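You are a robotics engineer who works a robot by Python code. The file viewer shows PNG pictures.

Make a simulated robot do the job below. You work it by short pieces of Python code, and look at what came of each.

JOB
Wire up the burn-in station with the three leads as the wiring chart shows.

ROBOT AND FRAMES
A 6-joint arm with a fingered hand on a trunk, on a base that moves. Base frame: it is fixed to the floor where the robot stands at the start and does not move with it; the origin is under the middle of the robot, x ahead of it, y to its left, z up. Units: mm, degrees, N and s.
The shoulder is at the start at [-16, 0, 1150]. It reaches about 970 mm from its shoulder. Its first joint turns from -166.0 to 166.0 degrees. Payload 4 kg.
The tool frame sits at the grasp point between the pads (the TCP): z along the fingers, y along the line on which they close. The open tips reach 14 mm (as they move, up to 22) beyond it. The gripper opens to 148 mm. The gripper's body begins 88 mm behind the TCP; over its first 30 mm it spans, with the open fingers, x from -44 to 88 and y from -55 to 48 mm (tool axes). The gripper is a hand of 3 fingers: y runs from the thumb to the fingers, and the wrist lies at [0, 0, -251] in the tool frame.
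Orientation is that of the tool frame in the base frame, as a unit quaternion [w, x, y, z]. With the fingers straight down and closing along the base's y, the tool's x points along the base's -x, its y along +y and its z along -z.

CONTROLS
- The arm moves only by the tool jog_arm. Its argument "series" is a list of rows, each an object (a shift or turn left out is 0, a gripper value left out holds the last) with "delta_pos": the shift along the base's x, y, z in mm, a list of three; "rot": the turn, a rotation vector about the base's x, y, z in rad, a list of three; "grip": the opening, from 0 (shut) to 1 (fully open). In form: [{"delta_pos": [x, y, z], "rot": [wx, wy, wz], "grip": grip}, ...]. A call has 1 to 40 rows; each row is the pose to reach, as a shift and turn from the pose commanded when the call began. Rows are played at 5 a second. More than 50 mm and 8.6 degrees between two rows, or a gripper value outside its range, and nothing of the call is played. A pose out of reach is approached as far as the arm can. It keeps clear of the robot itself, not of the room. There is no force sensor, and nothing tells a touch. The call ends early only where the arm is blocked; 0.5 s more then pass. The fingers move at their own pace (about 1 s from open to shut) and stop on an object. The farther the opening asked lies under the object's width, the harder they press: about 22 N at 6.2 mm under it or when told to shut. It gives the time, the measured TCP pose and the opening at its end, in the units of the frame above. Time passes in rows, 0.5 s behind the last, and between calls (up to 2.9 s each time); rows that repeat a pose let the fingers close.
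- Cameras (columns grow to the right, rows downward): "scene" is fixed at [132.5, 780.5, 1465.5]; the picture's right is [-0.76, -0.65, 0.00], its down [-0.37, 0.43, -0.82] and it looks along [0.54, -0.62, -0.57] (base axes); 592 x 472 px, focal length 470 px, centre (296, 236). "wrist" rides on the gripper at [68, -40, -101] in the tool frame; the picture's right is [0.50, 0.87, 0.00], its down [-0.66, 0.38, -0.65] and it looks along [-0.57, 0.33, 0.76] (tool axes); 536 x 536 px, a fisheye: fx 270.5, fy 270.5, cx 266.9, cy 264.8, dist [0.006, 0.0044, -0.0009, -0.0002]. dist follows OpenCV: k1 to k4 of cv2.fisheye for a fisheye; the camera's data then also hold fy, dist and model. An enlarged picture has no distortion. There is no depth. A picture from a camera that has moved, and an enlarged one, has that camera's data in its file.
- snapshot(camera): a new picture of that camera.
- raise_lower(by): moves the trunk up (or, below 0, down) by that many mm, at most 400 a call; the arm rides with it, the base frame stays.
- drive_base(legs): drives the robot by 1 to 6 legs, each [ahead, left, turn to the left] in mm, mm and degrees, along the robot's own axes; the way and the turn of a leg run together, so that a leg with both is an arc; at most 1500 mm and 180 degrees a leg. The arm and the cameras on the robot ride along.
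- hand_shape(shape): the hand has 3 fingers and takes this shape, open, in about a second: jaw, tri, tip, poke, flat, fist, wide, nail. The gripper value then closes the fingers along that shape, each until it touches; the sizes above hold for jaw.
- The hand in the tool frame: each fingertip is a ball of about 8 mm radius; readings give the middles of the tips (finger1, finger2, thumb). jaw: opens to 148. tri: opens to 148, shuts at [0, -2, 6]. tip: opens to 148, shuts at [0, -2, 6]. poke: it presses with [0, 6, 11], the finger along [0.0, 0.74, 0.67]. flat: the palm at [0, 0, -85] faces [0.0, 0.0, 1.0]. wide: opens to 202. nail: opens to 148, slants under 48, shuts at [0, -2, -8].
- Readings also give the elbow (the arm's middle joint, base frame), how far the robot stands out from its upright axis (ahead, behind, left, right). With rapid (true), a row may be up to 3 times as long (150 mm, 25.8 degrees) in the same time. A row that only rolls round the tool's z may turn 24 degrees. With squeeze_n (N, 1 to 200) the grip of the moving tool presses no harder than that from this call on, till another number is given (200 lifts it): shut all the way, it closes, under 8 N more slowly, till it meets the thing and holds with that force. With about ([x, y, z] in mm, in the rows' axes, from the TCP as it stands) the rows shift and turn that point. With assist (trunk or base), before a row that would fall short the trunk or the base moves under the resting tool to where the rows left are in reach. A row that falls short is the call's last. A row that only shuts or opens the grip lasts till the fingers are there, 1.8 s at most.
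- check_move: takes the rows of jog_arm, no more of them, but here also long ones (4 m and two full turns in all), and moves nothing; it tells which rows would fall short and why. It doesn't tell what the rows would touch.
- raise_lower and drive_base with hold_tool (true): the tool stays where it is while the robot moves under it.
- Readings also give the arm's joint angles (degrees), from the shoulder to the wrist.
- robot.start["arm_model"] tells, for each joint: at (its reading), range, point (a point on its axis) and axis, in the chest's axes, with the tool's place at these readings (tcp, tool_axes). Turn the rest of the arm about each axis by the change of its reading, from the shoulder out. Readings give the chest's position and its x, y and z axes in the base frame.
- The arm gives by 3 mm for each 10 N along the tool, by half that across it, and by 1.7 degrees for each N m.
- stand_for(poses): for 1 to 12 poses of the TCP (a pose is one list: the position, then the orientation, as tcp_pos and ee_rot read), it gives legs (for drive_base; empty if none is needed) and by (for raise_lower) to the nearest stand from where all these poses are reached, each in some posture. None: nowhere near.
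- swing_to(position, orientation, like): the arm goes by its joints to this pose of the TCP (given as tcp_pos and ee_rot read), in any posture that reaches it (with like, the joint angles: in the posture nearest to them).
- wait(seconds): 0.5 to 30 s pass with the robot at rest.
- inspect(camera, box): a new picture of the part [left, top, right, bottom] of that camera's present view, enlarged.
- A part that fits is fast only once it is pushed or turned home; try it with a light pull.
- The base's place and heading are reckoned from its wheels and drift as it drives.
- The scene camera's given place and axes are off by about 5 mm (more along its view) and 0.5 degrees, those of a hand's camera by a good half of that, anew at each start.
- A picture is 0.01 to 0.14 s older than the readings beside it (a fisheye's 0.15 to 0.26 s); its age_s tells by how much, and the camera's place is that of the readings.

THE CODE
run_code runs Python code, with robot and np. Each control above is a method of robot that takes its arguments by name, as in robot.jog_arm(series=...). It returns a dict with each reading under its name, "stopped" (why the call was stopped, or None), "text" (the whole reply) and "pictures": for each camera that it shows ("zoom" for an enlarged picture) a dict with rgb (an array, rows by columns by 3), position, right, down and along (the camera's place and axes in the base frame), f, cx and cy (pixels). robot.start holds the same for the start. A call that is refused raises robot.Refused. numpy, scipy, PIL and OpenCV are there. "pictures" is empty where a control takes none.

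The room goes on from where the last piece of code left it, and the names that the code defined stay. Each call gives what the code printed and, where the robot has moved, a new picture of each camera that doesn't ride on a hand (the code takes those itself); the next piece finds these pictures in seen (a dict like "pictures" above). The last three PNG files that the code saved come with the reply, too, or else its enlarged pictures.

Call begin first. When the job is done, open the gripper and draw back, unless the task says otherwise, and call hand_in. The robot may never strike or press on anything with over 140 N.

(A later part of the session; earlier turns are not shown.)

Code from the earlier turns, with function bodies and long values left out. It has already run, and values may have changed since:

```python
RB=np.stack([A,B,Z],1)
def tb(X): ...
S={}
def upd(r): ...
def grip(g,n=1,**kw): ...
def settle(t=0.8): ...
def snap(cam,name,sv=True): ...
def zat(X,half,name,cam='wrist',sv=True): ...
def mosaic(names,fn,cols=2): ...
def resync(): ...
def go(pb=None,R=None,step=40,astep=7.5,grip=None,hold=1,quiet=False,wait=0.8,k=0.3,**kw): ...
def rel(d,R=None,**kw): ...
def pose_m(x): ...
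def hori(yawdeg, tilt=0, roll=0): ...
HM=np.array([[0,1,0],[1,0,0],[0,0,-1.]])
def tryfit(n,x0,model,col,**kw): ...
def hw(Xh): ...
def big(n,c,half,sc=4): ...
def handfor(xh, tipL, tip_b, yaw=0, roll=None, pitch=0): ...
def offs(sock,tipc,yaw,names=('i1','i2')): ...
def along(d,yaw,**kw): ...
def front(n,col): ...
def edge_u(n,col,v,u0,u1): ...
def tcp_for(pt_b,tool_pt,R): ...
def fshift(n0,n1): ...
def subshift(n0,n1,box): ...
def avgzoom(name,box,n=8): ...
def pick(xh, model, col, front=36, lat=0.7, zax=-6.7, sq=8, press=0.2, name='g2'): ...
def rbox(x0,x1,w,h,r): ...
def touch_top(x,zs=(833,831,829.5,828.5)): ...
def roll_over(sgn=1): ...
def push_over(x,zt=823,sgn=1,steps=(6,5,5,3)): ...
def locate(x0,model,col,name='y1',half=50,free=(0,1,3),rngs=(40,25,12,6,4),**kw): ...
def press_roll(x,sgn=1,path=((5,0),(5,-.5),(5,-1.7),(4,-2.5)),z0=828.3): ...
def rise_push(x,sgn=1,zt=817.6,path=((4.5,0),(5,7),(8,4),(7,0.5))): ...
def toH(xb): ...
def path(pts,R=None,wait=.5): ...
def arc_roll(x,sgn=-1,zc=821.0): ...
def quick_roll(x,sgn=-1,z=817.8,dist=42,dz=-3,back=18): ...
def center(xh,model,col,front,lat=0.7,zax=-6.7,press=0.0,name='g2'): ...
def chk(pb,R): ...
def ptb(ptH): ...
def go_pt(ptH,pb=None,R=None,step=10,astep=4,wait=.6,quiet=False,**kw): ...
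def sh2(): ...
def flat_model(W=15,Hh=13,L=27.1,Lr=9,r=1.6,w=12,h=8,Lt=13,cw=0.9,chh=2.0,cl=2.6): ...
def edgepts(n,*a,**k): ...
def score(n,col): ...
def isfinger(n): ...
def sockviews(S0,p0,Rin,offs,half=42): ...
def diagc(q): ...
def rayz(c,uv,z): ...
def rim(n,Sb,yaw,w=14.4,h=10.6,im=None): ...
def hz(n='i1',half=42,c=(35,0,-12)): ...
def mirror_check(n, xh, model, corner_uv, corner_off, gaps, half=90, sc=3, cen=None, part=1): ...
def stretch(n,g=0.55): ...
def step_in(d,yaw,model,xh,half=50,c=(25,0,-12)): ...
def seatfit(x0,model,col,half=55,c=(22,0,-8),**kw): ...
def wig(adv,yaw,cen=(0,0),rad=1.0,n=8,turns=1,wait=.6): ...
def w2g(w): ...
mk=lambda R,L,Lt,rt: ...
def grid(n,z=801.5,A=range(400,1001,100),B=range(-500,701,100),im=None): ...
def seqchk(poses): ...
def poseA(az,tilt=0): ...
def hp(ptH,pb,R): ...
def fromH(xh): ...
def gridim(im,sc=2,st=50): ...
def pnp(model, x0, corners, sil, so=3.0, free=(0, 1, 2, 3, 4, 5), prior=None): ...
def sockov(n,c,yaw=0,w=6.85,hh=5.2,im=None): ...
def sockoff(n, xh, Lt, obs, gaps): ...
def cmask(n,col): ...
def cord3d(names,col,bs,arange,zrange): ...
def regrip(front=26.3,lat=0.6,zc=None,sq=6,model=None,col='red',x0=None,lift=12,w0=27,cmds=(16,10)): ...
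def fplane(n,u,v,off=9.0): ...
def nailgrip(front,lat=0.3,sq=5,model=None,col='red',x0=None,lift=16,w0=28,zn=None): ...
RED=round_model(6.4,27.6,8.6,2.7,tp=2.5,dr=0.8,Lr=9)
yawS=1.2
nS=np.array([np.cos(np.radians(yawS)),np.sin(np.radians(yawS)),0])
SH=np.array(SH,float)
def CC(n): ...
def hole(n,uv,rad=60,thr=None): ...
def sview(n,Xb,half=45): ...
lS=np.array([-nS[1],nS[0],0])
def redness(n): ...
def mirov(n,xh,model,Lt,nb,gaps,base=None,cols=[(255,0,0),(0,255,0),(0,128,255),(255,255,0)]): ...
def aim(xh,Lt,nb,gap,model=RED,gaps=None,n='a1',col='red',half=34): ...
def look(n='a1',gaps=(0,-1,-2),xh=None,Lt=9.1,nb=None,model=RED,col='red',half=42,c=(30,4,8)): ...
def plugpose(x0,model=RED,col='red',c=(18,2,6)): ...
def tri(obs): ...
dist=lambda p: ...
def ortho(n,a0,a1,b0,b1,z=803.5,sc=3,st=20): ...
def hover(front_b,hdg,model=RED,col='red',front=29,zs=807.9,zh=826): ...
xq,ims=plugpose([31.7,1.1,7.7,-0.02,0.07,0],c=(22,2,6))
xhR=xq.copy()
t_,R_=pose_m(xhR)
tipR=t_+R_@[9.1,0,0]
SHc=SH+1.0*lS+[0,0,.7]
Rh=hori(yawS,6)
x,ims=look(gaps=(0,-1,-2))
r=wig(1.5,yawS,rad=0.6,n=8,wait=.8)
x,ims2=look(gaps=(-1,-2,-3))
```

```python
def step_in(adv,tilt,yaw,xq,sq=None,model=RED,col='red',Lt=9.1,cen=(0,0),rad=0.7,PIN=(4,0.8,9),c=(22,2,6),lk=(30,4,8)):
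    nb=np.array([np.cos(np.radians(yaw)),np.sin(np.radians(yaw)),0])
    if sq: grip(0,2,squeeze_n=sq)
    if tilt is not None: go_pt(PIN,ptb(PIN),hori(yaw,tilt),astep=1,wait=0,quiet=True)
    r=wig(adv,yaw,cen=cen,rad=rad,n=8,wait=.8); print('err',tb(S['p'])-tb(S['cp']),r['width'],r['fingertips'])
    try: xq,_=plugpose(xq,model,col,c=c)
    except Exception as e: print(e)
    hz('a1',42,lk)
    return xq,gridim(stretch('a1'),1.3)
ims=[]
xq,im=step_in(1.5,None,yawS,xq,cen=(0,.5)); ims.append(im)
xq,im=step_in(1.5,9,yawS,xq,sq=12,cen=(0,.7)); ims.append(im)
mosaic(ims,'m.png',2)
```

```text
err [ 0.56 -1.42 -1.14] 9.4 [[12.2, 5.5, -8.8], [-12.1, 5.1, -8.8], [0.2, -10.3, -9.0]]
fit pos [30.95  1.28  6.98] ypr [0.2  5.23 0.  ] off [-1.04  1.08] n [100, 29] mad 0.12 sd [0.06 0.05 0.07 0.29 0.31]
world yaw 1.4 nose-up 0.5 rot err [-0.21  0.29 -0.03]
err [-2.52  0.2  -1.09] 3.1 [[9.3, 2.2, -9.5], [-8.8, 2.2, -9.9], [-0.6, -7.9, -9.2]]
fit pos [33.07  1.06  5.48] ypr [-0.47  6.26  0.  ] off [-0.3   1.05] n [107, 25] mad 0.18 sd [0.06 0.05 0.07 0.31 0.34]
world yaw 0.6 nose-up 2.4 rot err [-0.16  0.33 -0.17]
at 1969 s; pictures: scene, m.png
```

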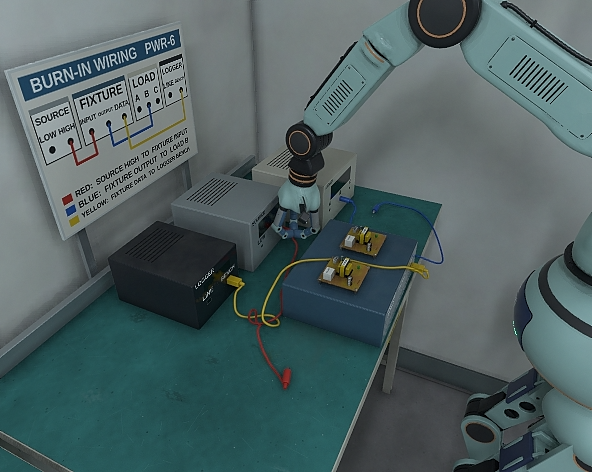

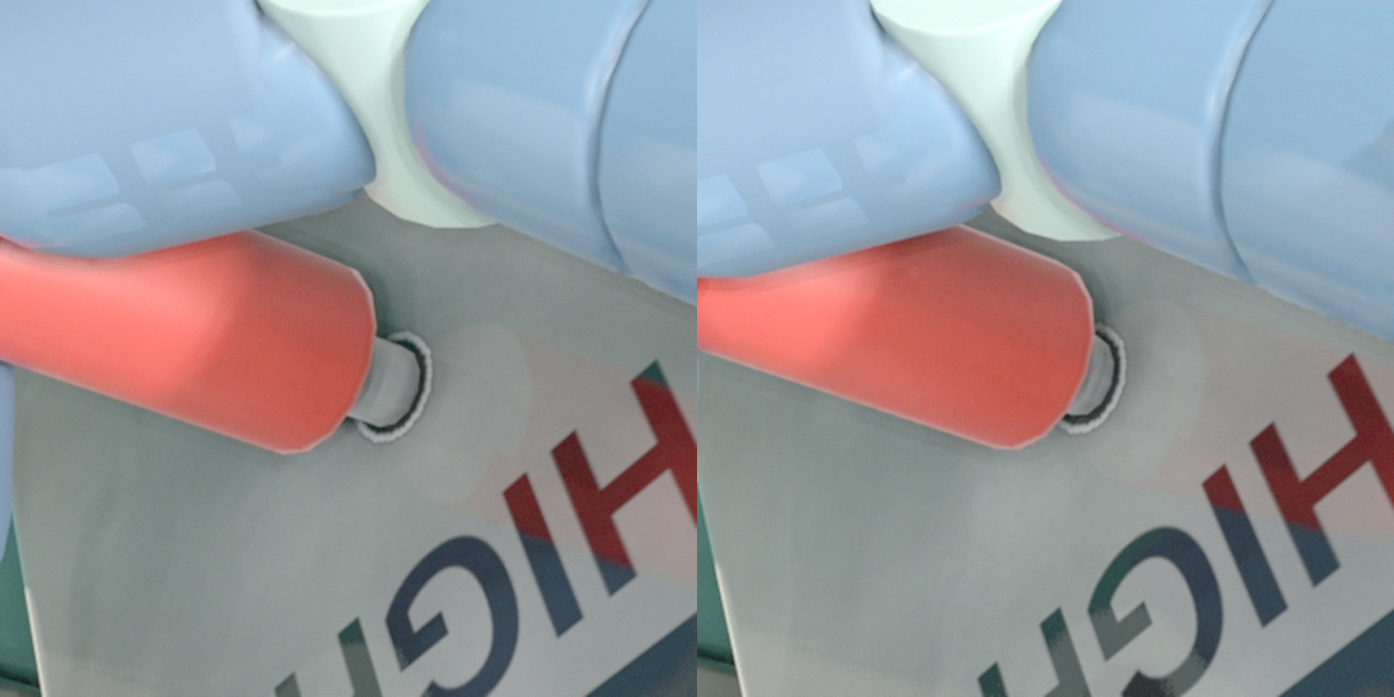

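```python
ims=[]
xq,im=step_in(1.5,None,yawS,xq,cen=(-.3,1.2)); ims.append(im)
xq,im=step_in(1.5,10,yawS,xq,cen=(0,.3)); ims.append(im)
mosaic(ims,'m.png',2)
```

```text
err [-4.08 -1.18 -1.29] 3.0 [[9.3, 2.2, -9.5], [-8.8, 2.2, -9.9], [-0.6, -7.9, -9.2]]
fit pos [32.85  1.49  4.94] ypr [0.07 7.3  0.  ] off [-0.05  0.19] n [106, 24] mad 0.19 sd [0.06 0.05 0.07 0.31 0.34]
world yaw 1.1 nose-up 1.4 rot err [-0.16  0.33 -0.17]
err [-5.3  -0.41 -0.75] 3.4 [[9.3, 2.2, -9.5], [-8.8, 2.2, -9.9], [-0.6, -7.9, -9.2]]
fit pos [32.33  1.17  3.75] ypr [-0.51  9.4   0.  ] off [-0.12  0.44] n [93, 23] mad 0.16 sd [0.08 0.07 0.09 0.33 0.34]
world yaw 0.6 nose-up 0.4 rot err [-0.07  0.24 -0.14]
at 1975 s; pictures: scene, m.png
```

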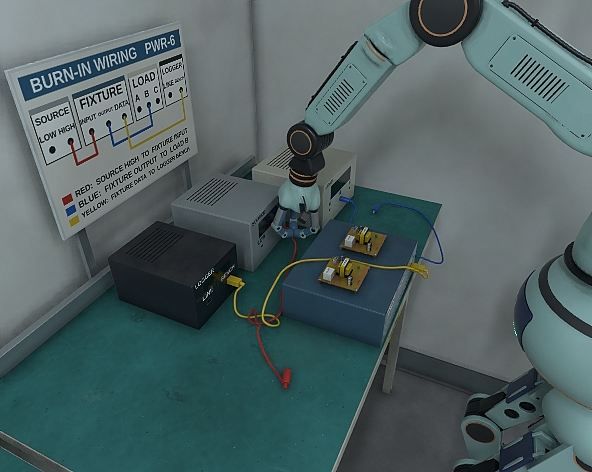

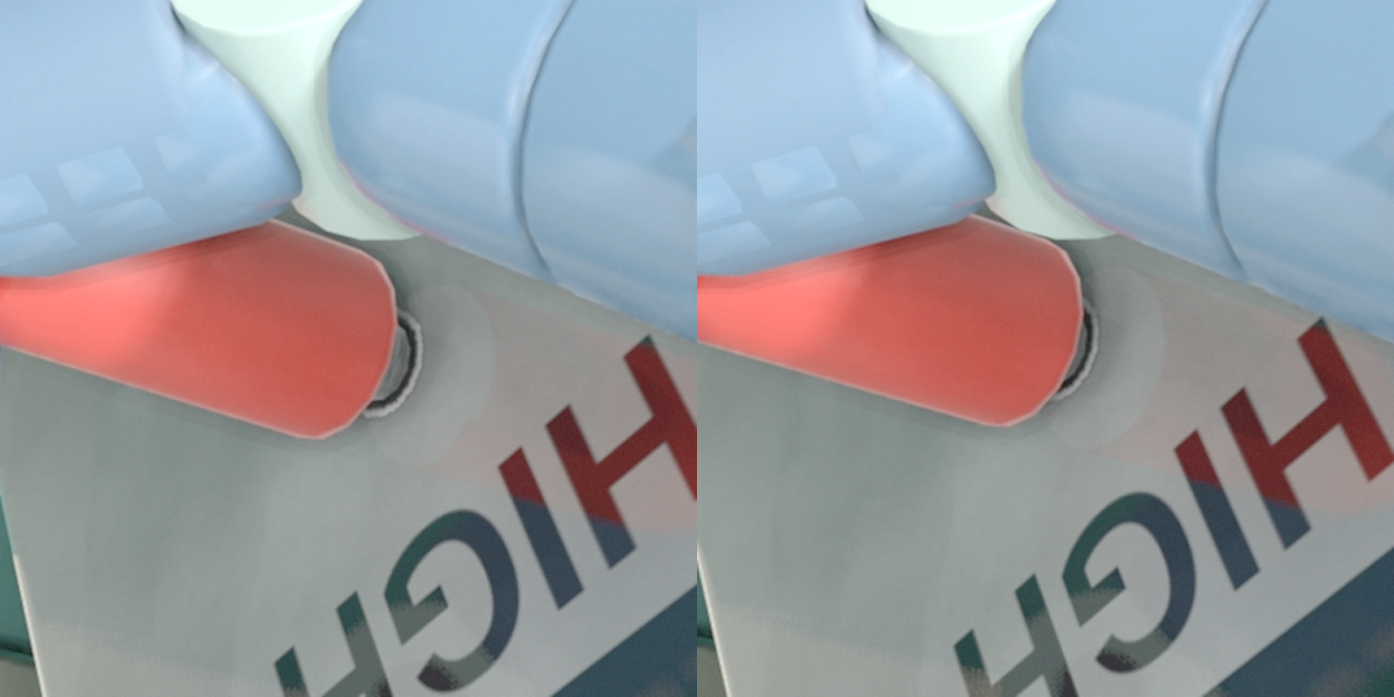

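```python
ims=[]
xq,im=step_in(1.3,11.5,yawS,xq,rad=.9); ims.append(im)
xq,im=step_in(1.3,None,yawS,xq,rad=.9); ims.append(im)
mosaic(ims,'m.png',2)
```

```text
err [-3.7  -0.3  -0.89] 3.4 [[9.3, 2.2, -9.5], [-8.8, 2.2, -9.9], [-0.6, -7.9, -9.2]]
fit pos [32.61  1.46  2.86] ypr [ 0.41 10.32  0.  ] off [-0.2   0.78] n [88, 21] mad 0.18 sd [0.12 0.11 0.15 0.43 0.44]
world yaw 1.2 nose-up 0.9 rot err [ 0.05  0.25 -0.36]
err [-3.4  -0.58 -0.19] 3.4 [[9.3, 2.2, -9.5], [-8.8, 2.2, -9.9], [-0.6, -7.9, -9.2]]
fit pos [32.93  1.19  2.18] ypr [-0.13 11.43  0.  ] off [-0.1   0.41] n [86, 22] mad 0.15 sd [0.14 0.12 0.16 0.4  0.41]
world yaw 0.7 nose-up -0.2 rot err [ 0.05  0.25 -0.36]
at 1981 s; pictures: scene, m.png
```

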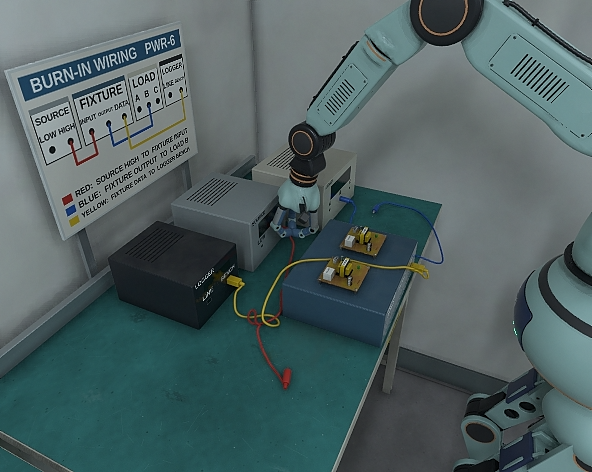

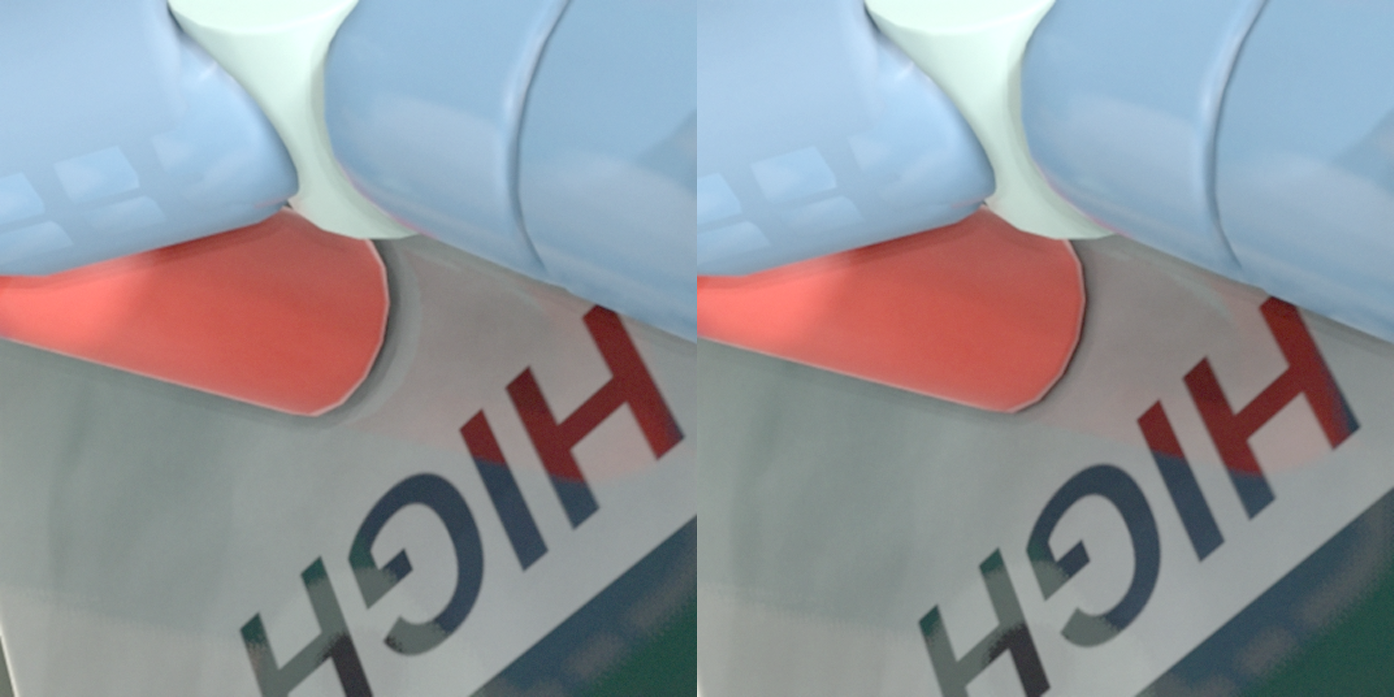

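```python
def release(nb,yaw,back=3.5,tilt=10,w=23):
    r=rel(0.8*nb,step=1,wait=.5,quiet=True); print(tb(S['p'])-tb(S['cp']))
    r=rel(-back*nb,step=1,wait=.5,quiet=True); print(tb(S['p'])-tb(S['cp']))
    grip(15/148,2); r=go(tb(S['cp'])-5*nb,hori(yaw,tilt),step=2,astep=2,wait=0,quiet=True,k=0)
    grip(w/148,2); r=settle(.5); print(r['width'],tb(S['p']),tb(S['p'])-tb(S['cp']))
    hz('a1',60,(20,3,3))
release(nS,yawS)
mosaic([stretch('a1')],'m.png',1)
```

```text
[-3.86 -0.49 -0.49]
[-1.27 -0.67  0.31]
21.1 [ 729.04 -100.13  837.4 ] [-0.64 -1.29 -0.49]
at 1987 s; pictures: scene, m.png
```

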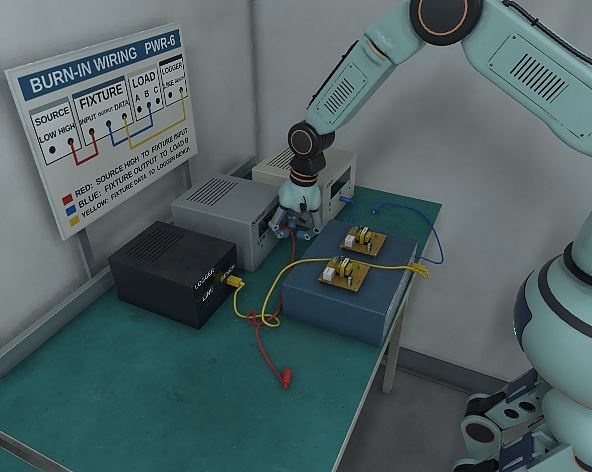

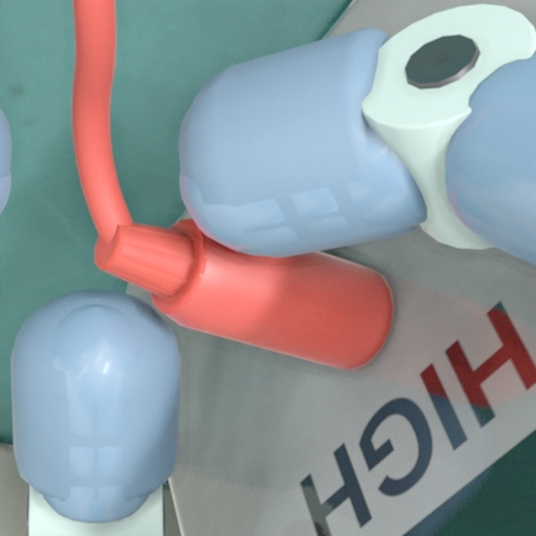

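```python
r=rel([0,0,24],step=4,wait=0,quiet=True)
r=go(tb(S['cp'])+[-6,0,110],hori(yawS,3),step=15,astep=1.5,wait=0,quiet=True,k=0)
go([720,40,1000],hori(0,0),step=25,wait=1.0,quiet=True,k=0)
zat([670,150,815],80,'w1','wrist',False); zat([670,150,815],35,'s1','scene',False); zat(SH-15*nS,16,'s2','scene',False)
go([630,70,1010],hori(0,0),step=25,wait=1.0,quiet=True,k=0); zat([640,170,815],110,'w2','wrist',False)
mosaic([gridim(stretch(n),1.4) for n in ['s1','w1','s2','w2']],'m.png',2)
```

```text
at 1996 s; pictures: scene, m.png
```

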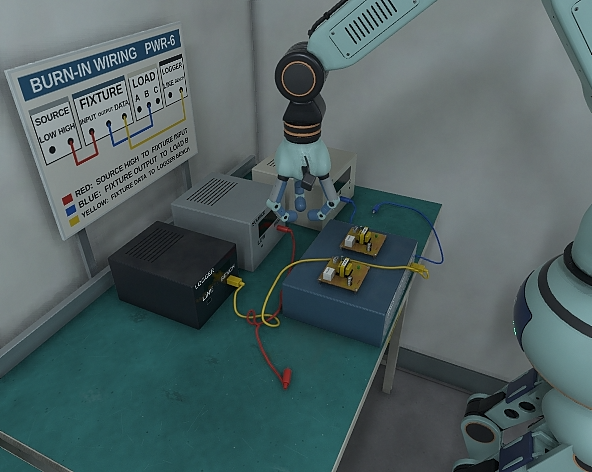

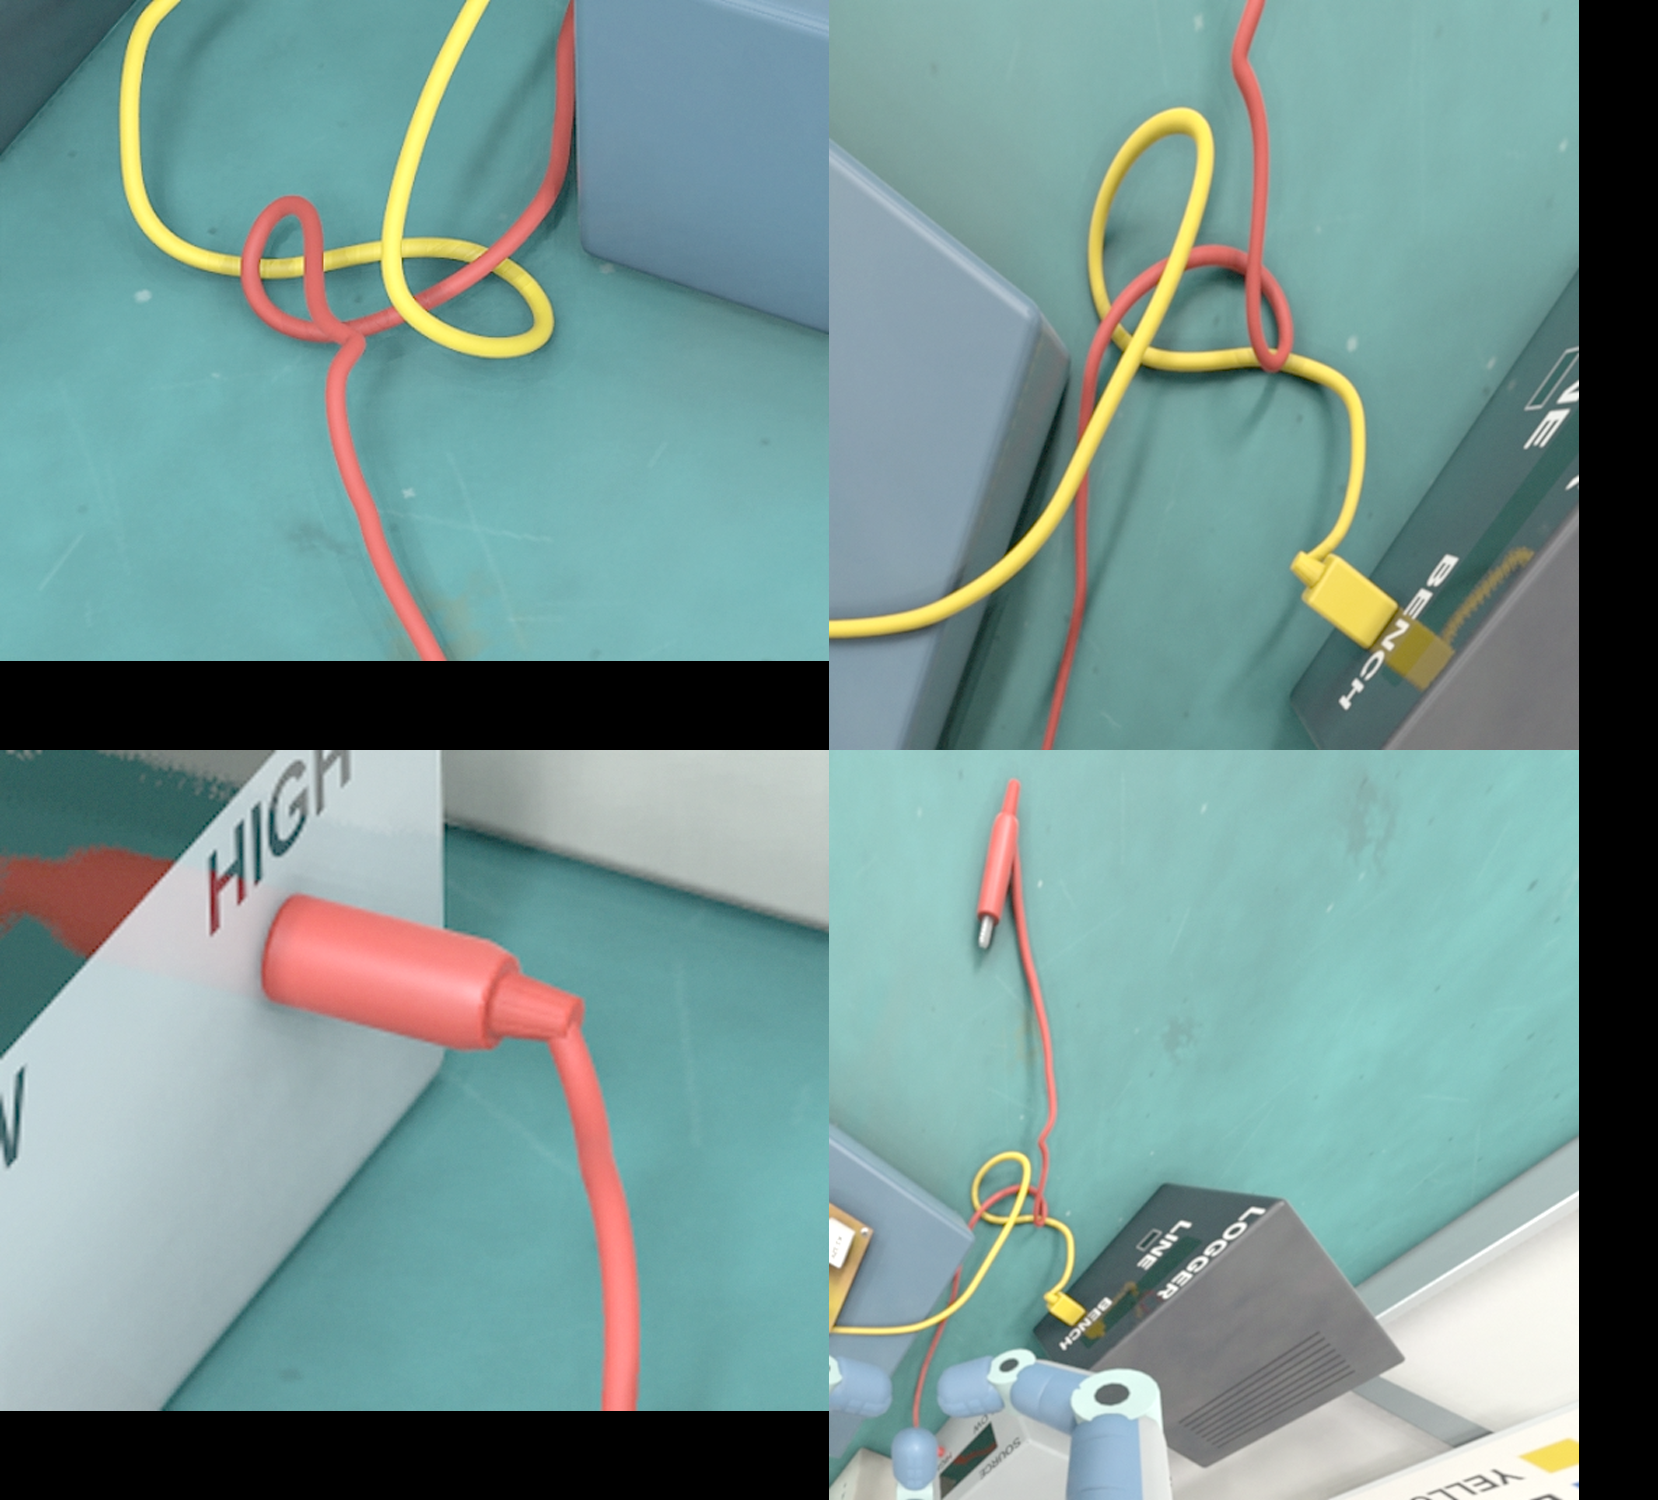

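```python
go([560,30,1020],hori(0,0),step=30,wait=0,quiet=True,k=0)
r=upd(robot.drive_base(legs=[[-120,0,0]])); print(r['text'][-700:]); resync()
r=upd(robot.hand_shape(shape='fist')); r=grip(0,2,squeeze_n=200); r=settle(.8); print(r['fingertips'],tb(S['p']))
zat(ptb([0,0,50]),50,'s1','scene',False); snap('wrist','wr',False)
mosaic([stretch('s1'),stretch('wr')],'m.png',2)
```

```text
clock: 1998.5
tcp_pos: [413.1, 147.5, 1019.7]
ee_rot: [0.001, 0.6, 0.8, -0.002]
width: 21.0
shape: nail
fingertips: [[17.2, 10.0, -7.9], [-16.7, 10.6, -7.9], [-0.4, -19.3, -8.3]]
joint angles: [-10.3, 14.3, 0.0, 115.2, -1.6, 44.8, 11.5]
elbow: [176.5, 24.9, 1490.1]
trunk travel left (down, up): [-298.0, 19.0]
robot x, y, heading: [42.1, -38.2, 16.3]
stands out: [465.0, 260.0, 344.0, 260.0]
chest position: [-5.9, -52.8, 1154.2]
chest axes: [[0.9547, 0.2796, -0.1014], [-0.2811, 0.9597, 0.0], [0.0973, 0.0285, 0.9948]]
[[-13.8, -8.9, -16.4], [14.7, -22.2, -34.9], [-0.1, 31.4, -36.0]] [ 438.29   27.97 1019.6 ]
at 2002 s; pictures: scene, m.png
```

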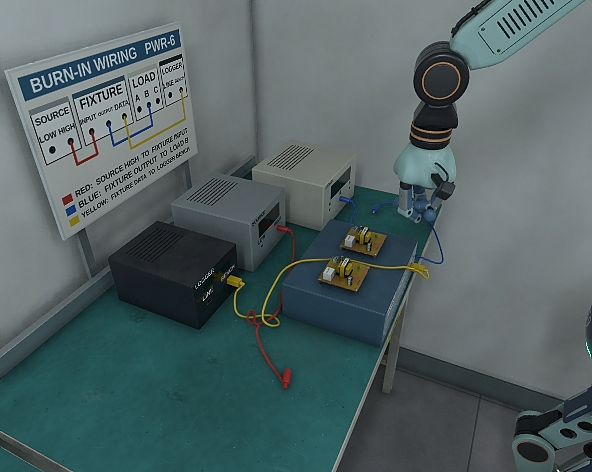

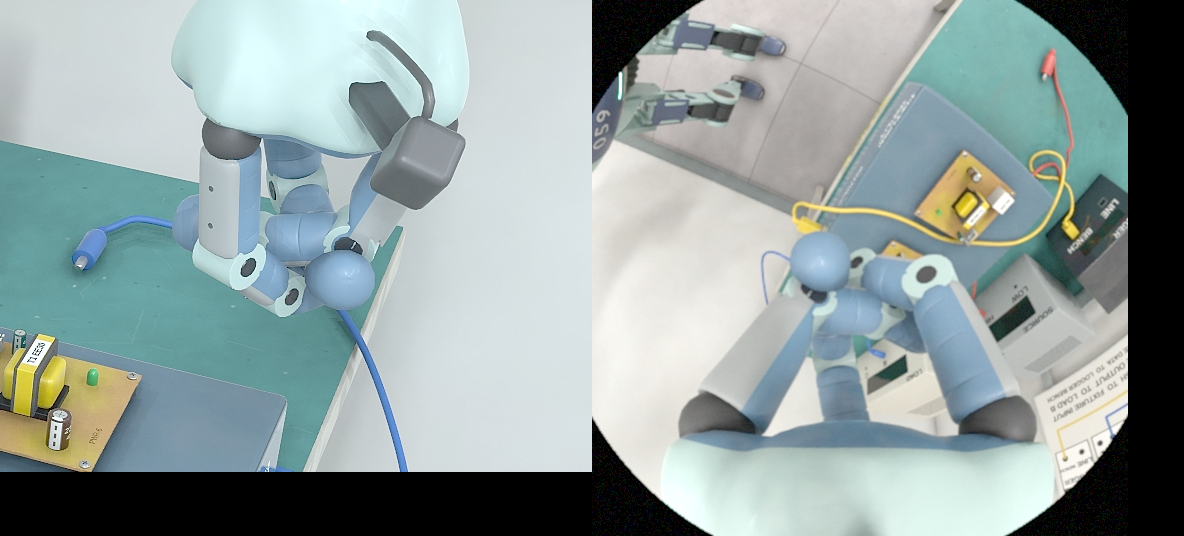

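```python
r=upd(robot.hand_shape(shape='nail')); grip(28/148,2,squeeze_n=5)
r=upd(robot.drive_base(legs=[[120,0,0]])); print(r['text'][-330:]); resync()
go([600,200,930],hori(0,0),step=30,wait=1.0,quiet=True,k=0)
zat([600,230,805],130,'w1','wrist',False); zat([575,255,808],18,'s1','scene',False)
mosaic([ortho('w1',510,720,130,340,sc=4),stretch('s1')],'m.png',2)
```

```text
: [-10.3, 14.3, 0.0, 115.2, -1.6, 44.9, 11.5]
elbow: [292.1, 60.6, 1487.6]
trunk travel left (down, up): [-298.0, 19.0]
robot x, y, heading: [155.3, -3.5, 16.3]
stands out: [466.0, 260.0, 344.0, 260.0]
chest position: [113.2, -17.6, 1153.4]
chest axes: [[0.9543, 0.2808, -0.1025], [-0.2823, 0.9593, 0.0], [0.0983, 0.0289, 0.9947]]
at 2010 s; pictures: scene, m.png
```

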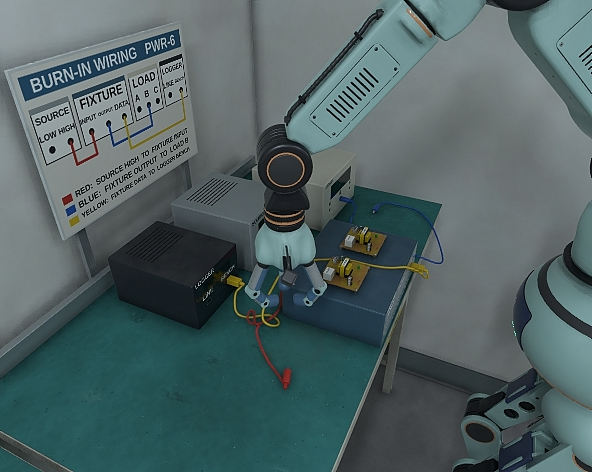

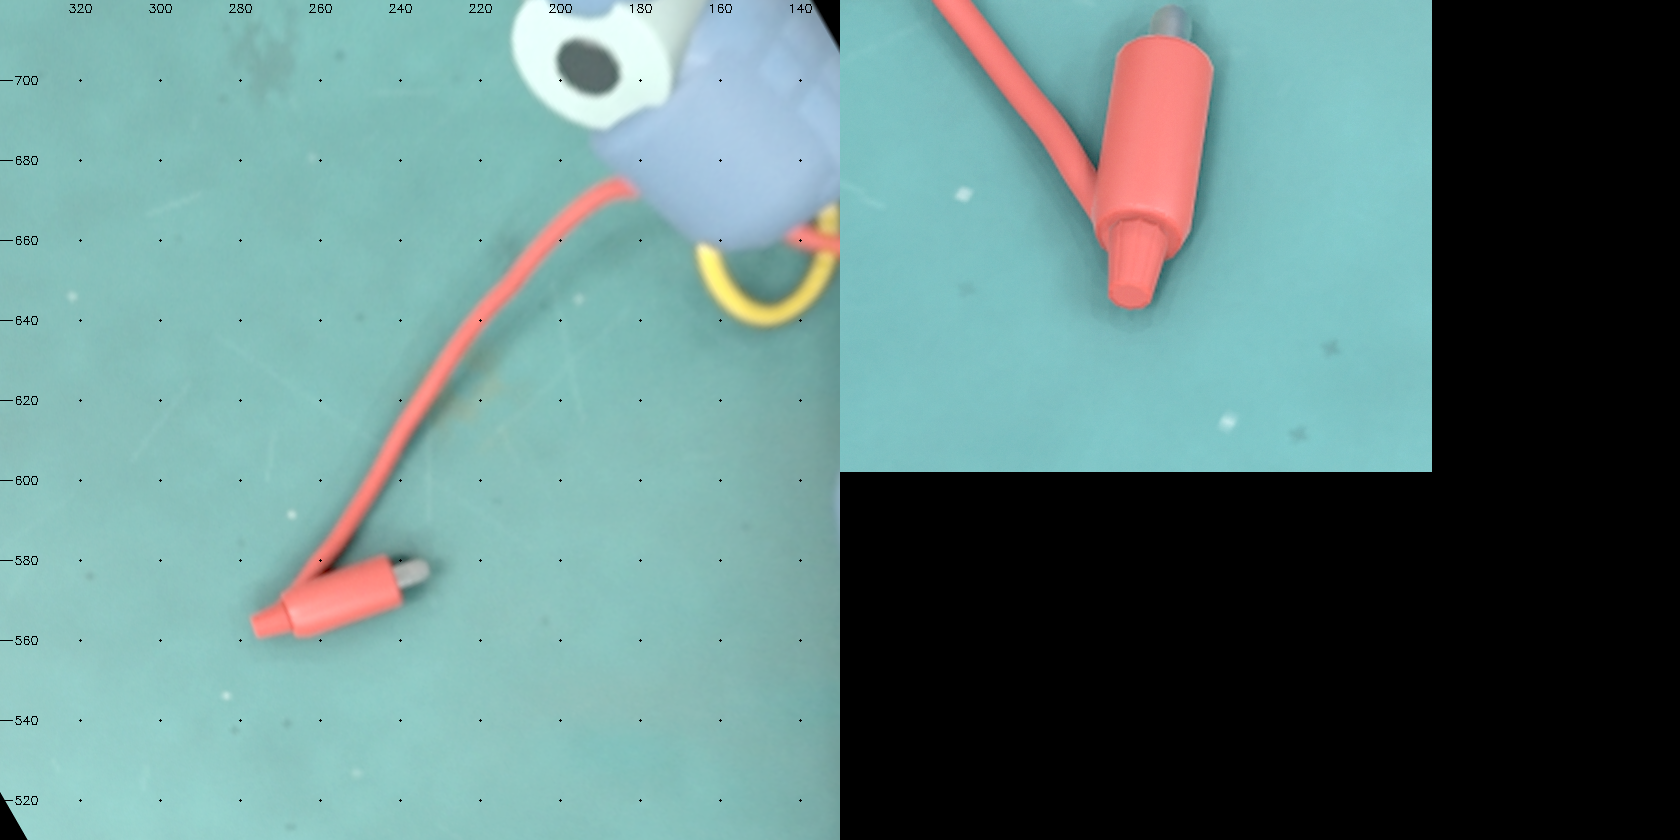

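```python
for i,p in enumerate([[700,170,940],[640,130,960],[620,200,940]]):
    go(p,hori(0,0),step=30,wait=1.0,quiet=True,k=0); zat([645,210,810],95,'w%d'%(i+1),'wrist',False)
cr=cord3d(['w1','w2','w3'],'red',np.arange(170,255,6),(590,690),(800,845)); print(cr.round(1))
mosaic([stretch(n) for n in ['w1','w2','w3']],'m.png',3)
```

```text
[[684.8 170.  810. ]
 [677.6 176.  823.3]
 [672.8 182.  826.3]
 [662.2 188.  829.4]
 [661.2 194.  830.6]
 [659.6 200.  828.4]
 [655.6 206.  824. ]
 [649.5 212.  819. ]
 [642.5 218.  816. ]
 [636.2 224.  813.6]
 [628.3 230.  809.9]
 [619.2 236.  806.8]
 [609.7 242.  803.2]
 [598.8 248.  802.1]
 [590.  254.  803.2]]
at 2017 s; pictures: scene, m.png
```

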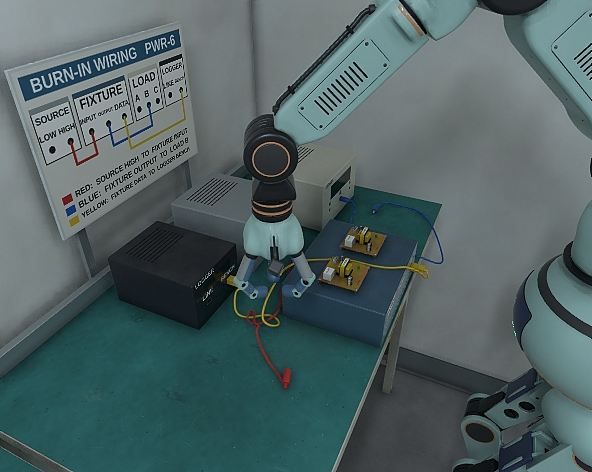

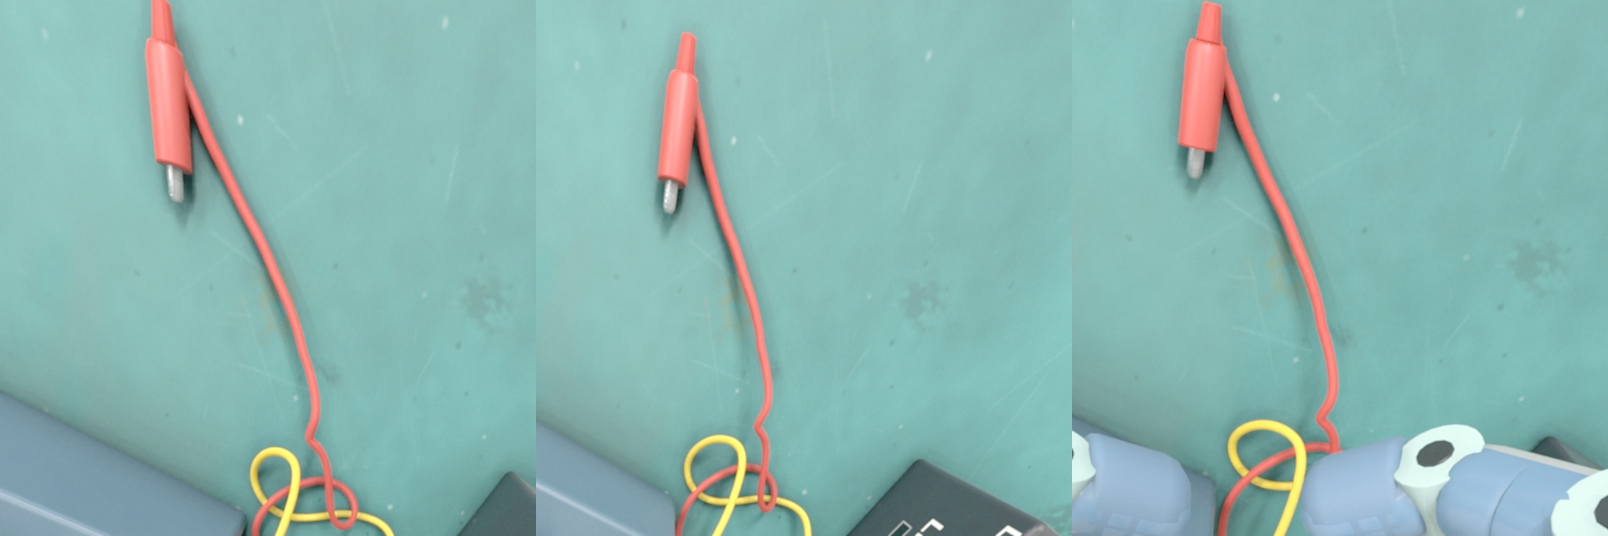

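```python
go([652,210,930],hori(47,0),step=30,wait=0,quiet=True,k=0)
upd(robot.hand_shape(shape='tip')); grip(26/148,2,squeeze_n=6)
pc=np.array([652,210,0])+RB.T@hori(47)@HM@[2.5,0,0]
for z in [860,830,816]:
    r=go([pc[0],pc[1],z],step=15 if z>840 else 5,wait=.5,quiet=True,k=0); print(z,tb(S['p'])-tb(S['cp']))
hz('a0',80,(0,0,0))
r=grip(0,2,squeeze_n=6); r=settle(.6); print(r['width'],r['fingertips']); hz('a1',70,(0,0,0))
r=rel([0,0,25],step=5,wait=.8,quiet=True); print(r['width'],r['fingertips']); hz('a2',70,(0,0,0)); zat(ptb([0,0,-5]),40,'s1','scene',False)
mosaic([stretch(n) for n in ['a0','a1','a2','s1']],'m.png',2)
```

```text
860 [-1.03 -1.07  1.3 ]
830 [ 0.4  -1.16  0.7 ]
816 [-1.34 -0.35  0.6 ]
0.0 [[6.8, 1.8, 5.9], [-6.7, 3.4, 6.9], [-0.5, -6.9, 6.3]]
0.0 [[6.8, 1.8, 5.9], [-4.8, 3.0, 6.8], [-0.5, -6.9, 6.3]]
at 2032 s; pictures: scene, m.png
```

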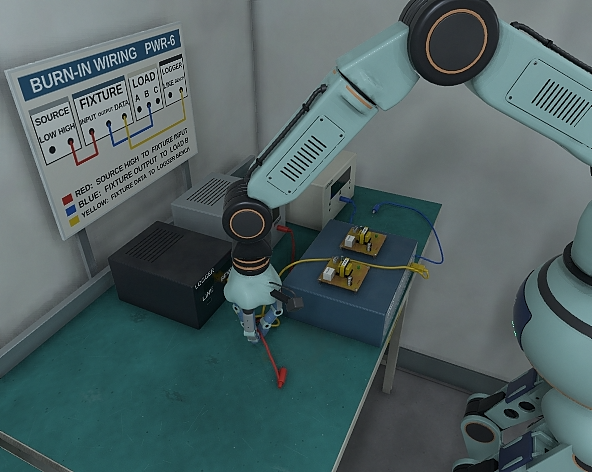

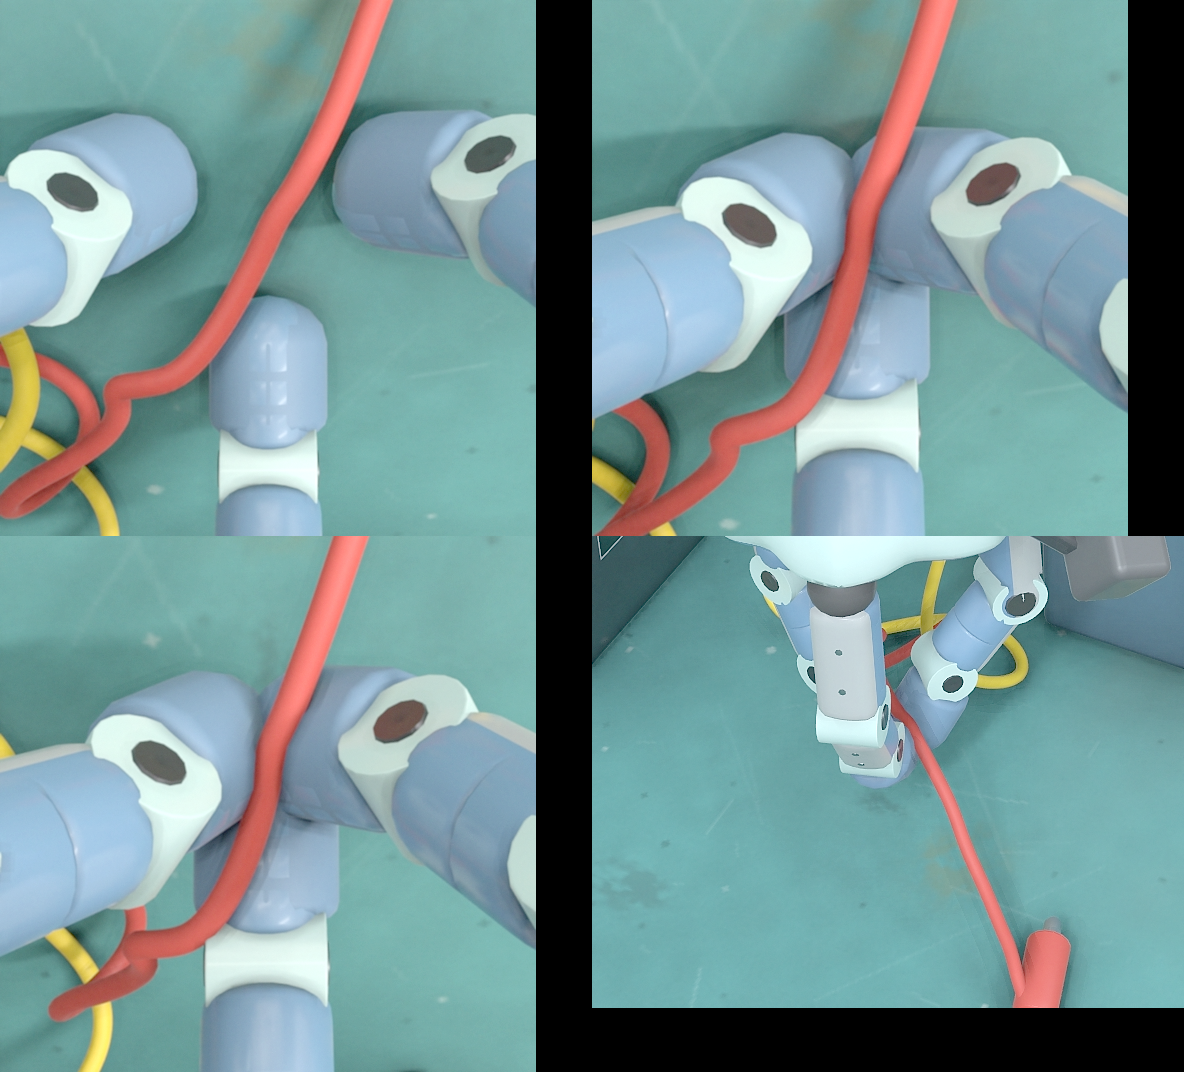

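```python
ims=[]
for p,h in [([700,215,900],40),([735,205,960],35),([735,195,1020],30),([732,190,1060],30)]:
    r=go(p,hori(h,0),step=8,astep=3,wait=.7,quiet=True,k=0); e=tb(S['p'])-tb(S['cp']); print(p,round(dist(p)),e)
    zat([700,90,900],100,'s1','scene',False); ims.append(stretch('s1'))
    if np.linalg.norm(e)>2.8: break
mosaic(ims,'m.png',2)
```

```text
[700, 215, 900] 320 [-0.84 -1.03  2.1 ]
[735, 205, 960] 325 [-1.56 -0.65  0.5 ]
[735, 195, 1020] 342 [-0.72 -0.04  0.6 ]
[732, 190, 1060] 360 [-0.43 -0.51  1.3 ]
at 2043 s; pictures: scene, m.png
```

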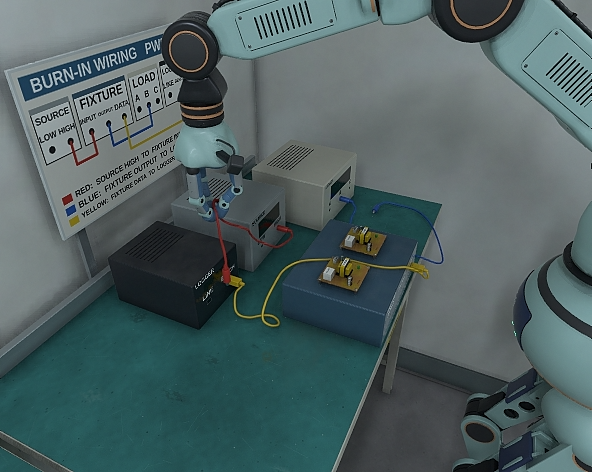

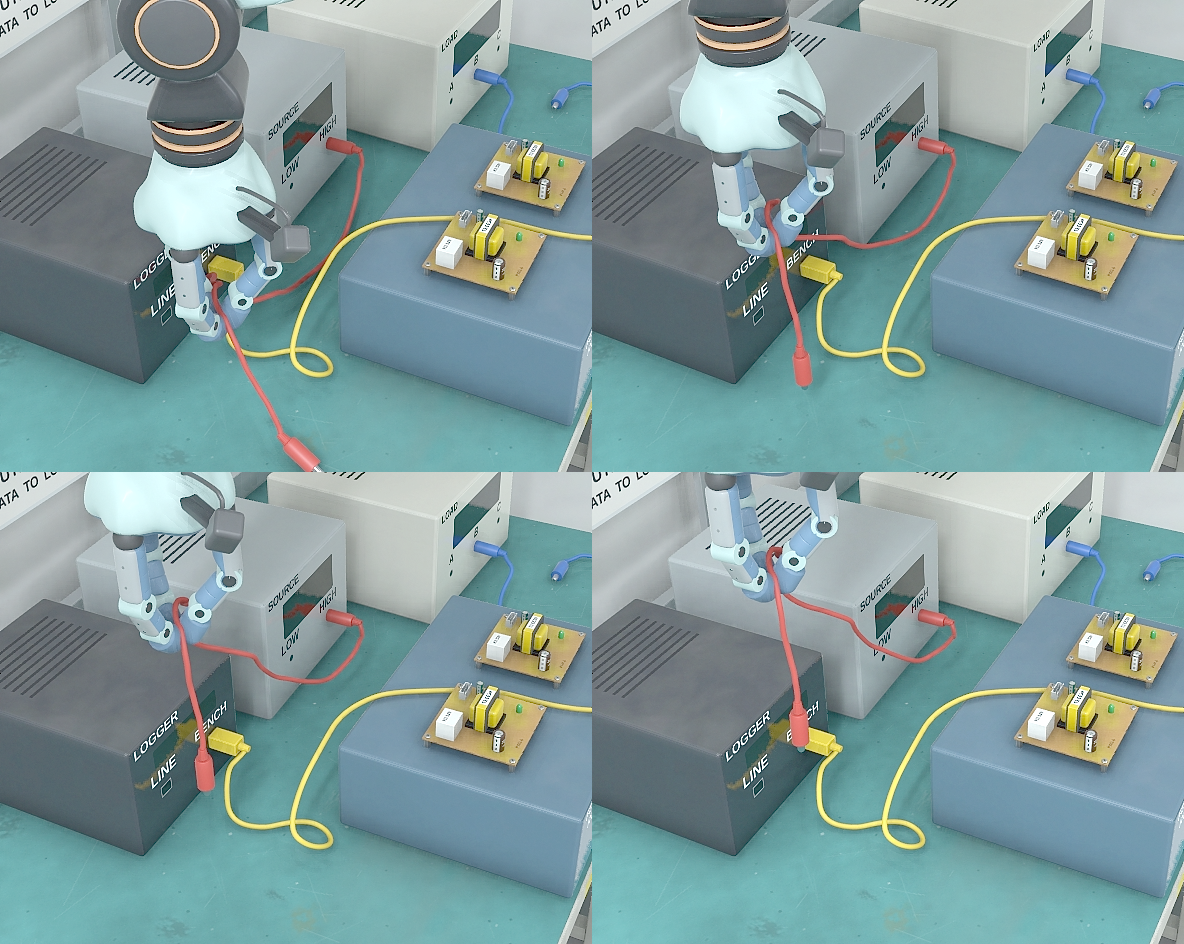

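```python
ims=[]
for p,h in [([720,150,1130],30),([640,100,1150],40)]:
    r=go(p,hori(h,0),step=8,astep=3,wait=.8,quiet=True,k=0); e=tb(S['p'])-tb(S['cp']); print(p,round(dist(p)),e)
    zat([680,50,980],110,'s1','scene',False); ims.append(stretch('s1')); snap('wrist','wr',False); ims.append(stretch('wr'))
    if np.linalg.norm(e)>2.8: break
mosaic(ims,'m.png',2)
```

```text
[720, 150, 1130] 378 [-1.16  0.18  2.2 ]
[640, 100, 1150] 375 [0.42 0.16 1.2 ]
at 2054 s; pictures: scene, m.png
```

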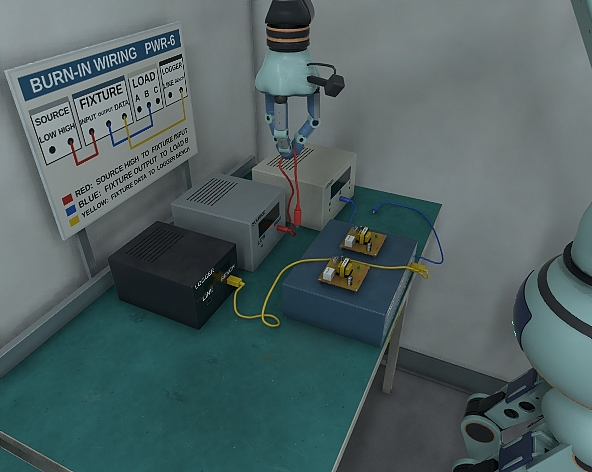

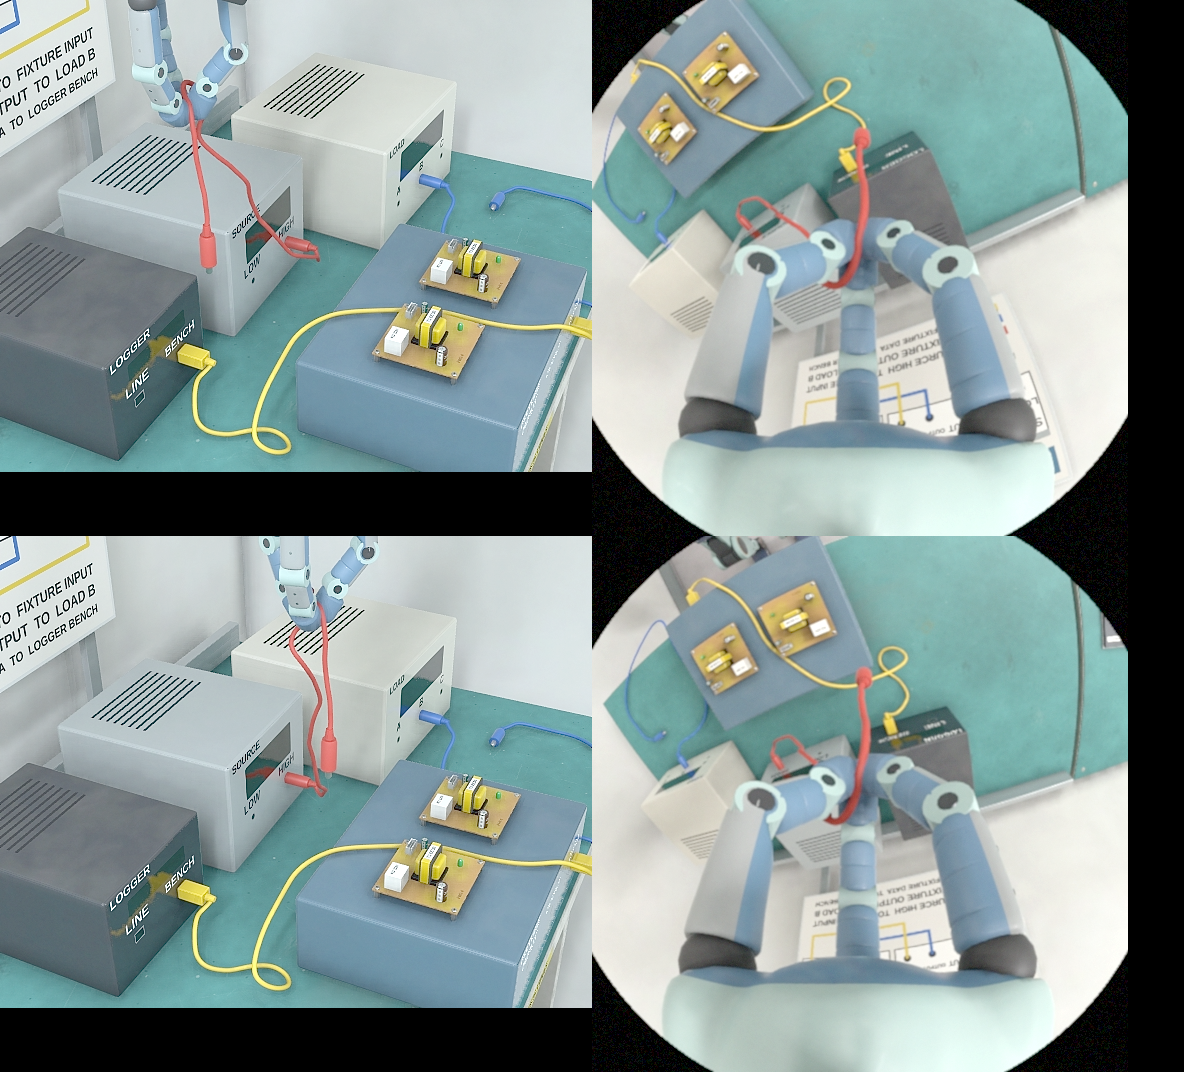

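```python
ims=[]
for p,h in [([590,150,1060],40),([575,168,990],35),([578,185,955],30),([588,220,915],30),([600,258,862],30)]:
    r=go(p,hori(h,0),step=8,astep=3,wait=.7,quiet=True,k=0); e=tb(S['p'])-tb(S['cp']); print(p,round(dist(p)),e)
    zat([620,130,880],110,'s1','scene',False); ims.append(stretch('s1'))
    if np.linalg.norm(e)>2.8: break
snap('wrist','wr',False); ims.append(stretch('wr'))
mosaic(ims,'m.png',3)
```

```text
[590, 150, 1060] 358 [-0.35 -0.85  1.2 ]
[575, 168, 990] 342 [ 0.22 -0.98  1.9 ]
[578, 185, 955] 341 [-2.47  0.14  1.1 ]
[588, 220, 915] 357 [-0.5  -0.01  1.3 ]
[600, 258, 862] 381 [-0.51 -1.61  2.  ]
at 2069 s; pictures: scene, m.png
```

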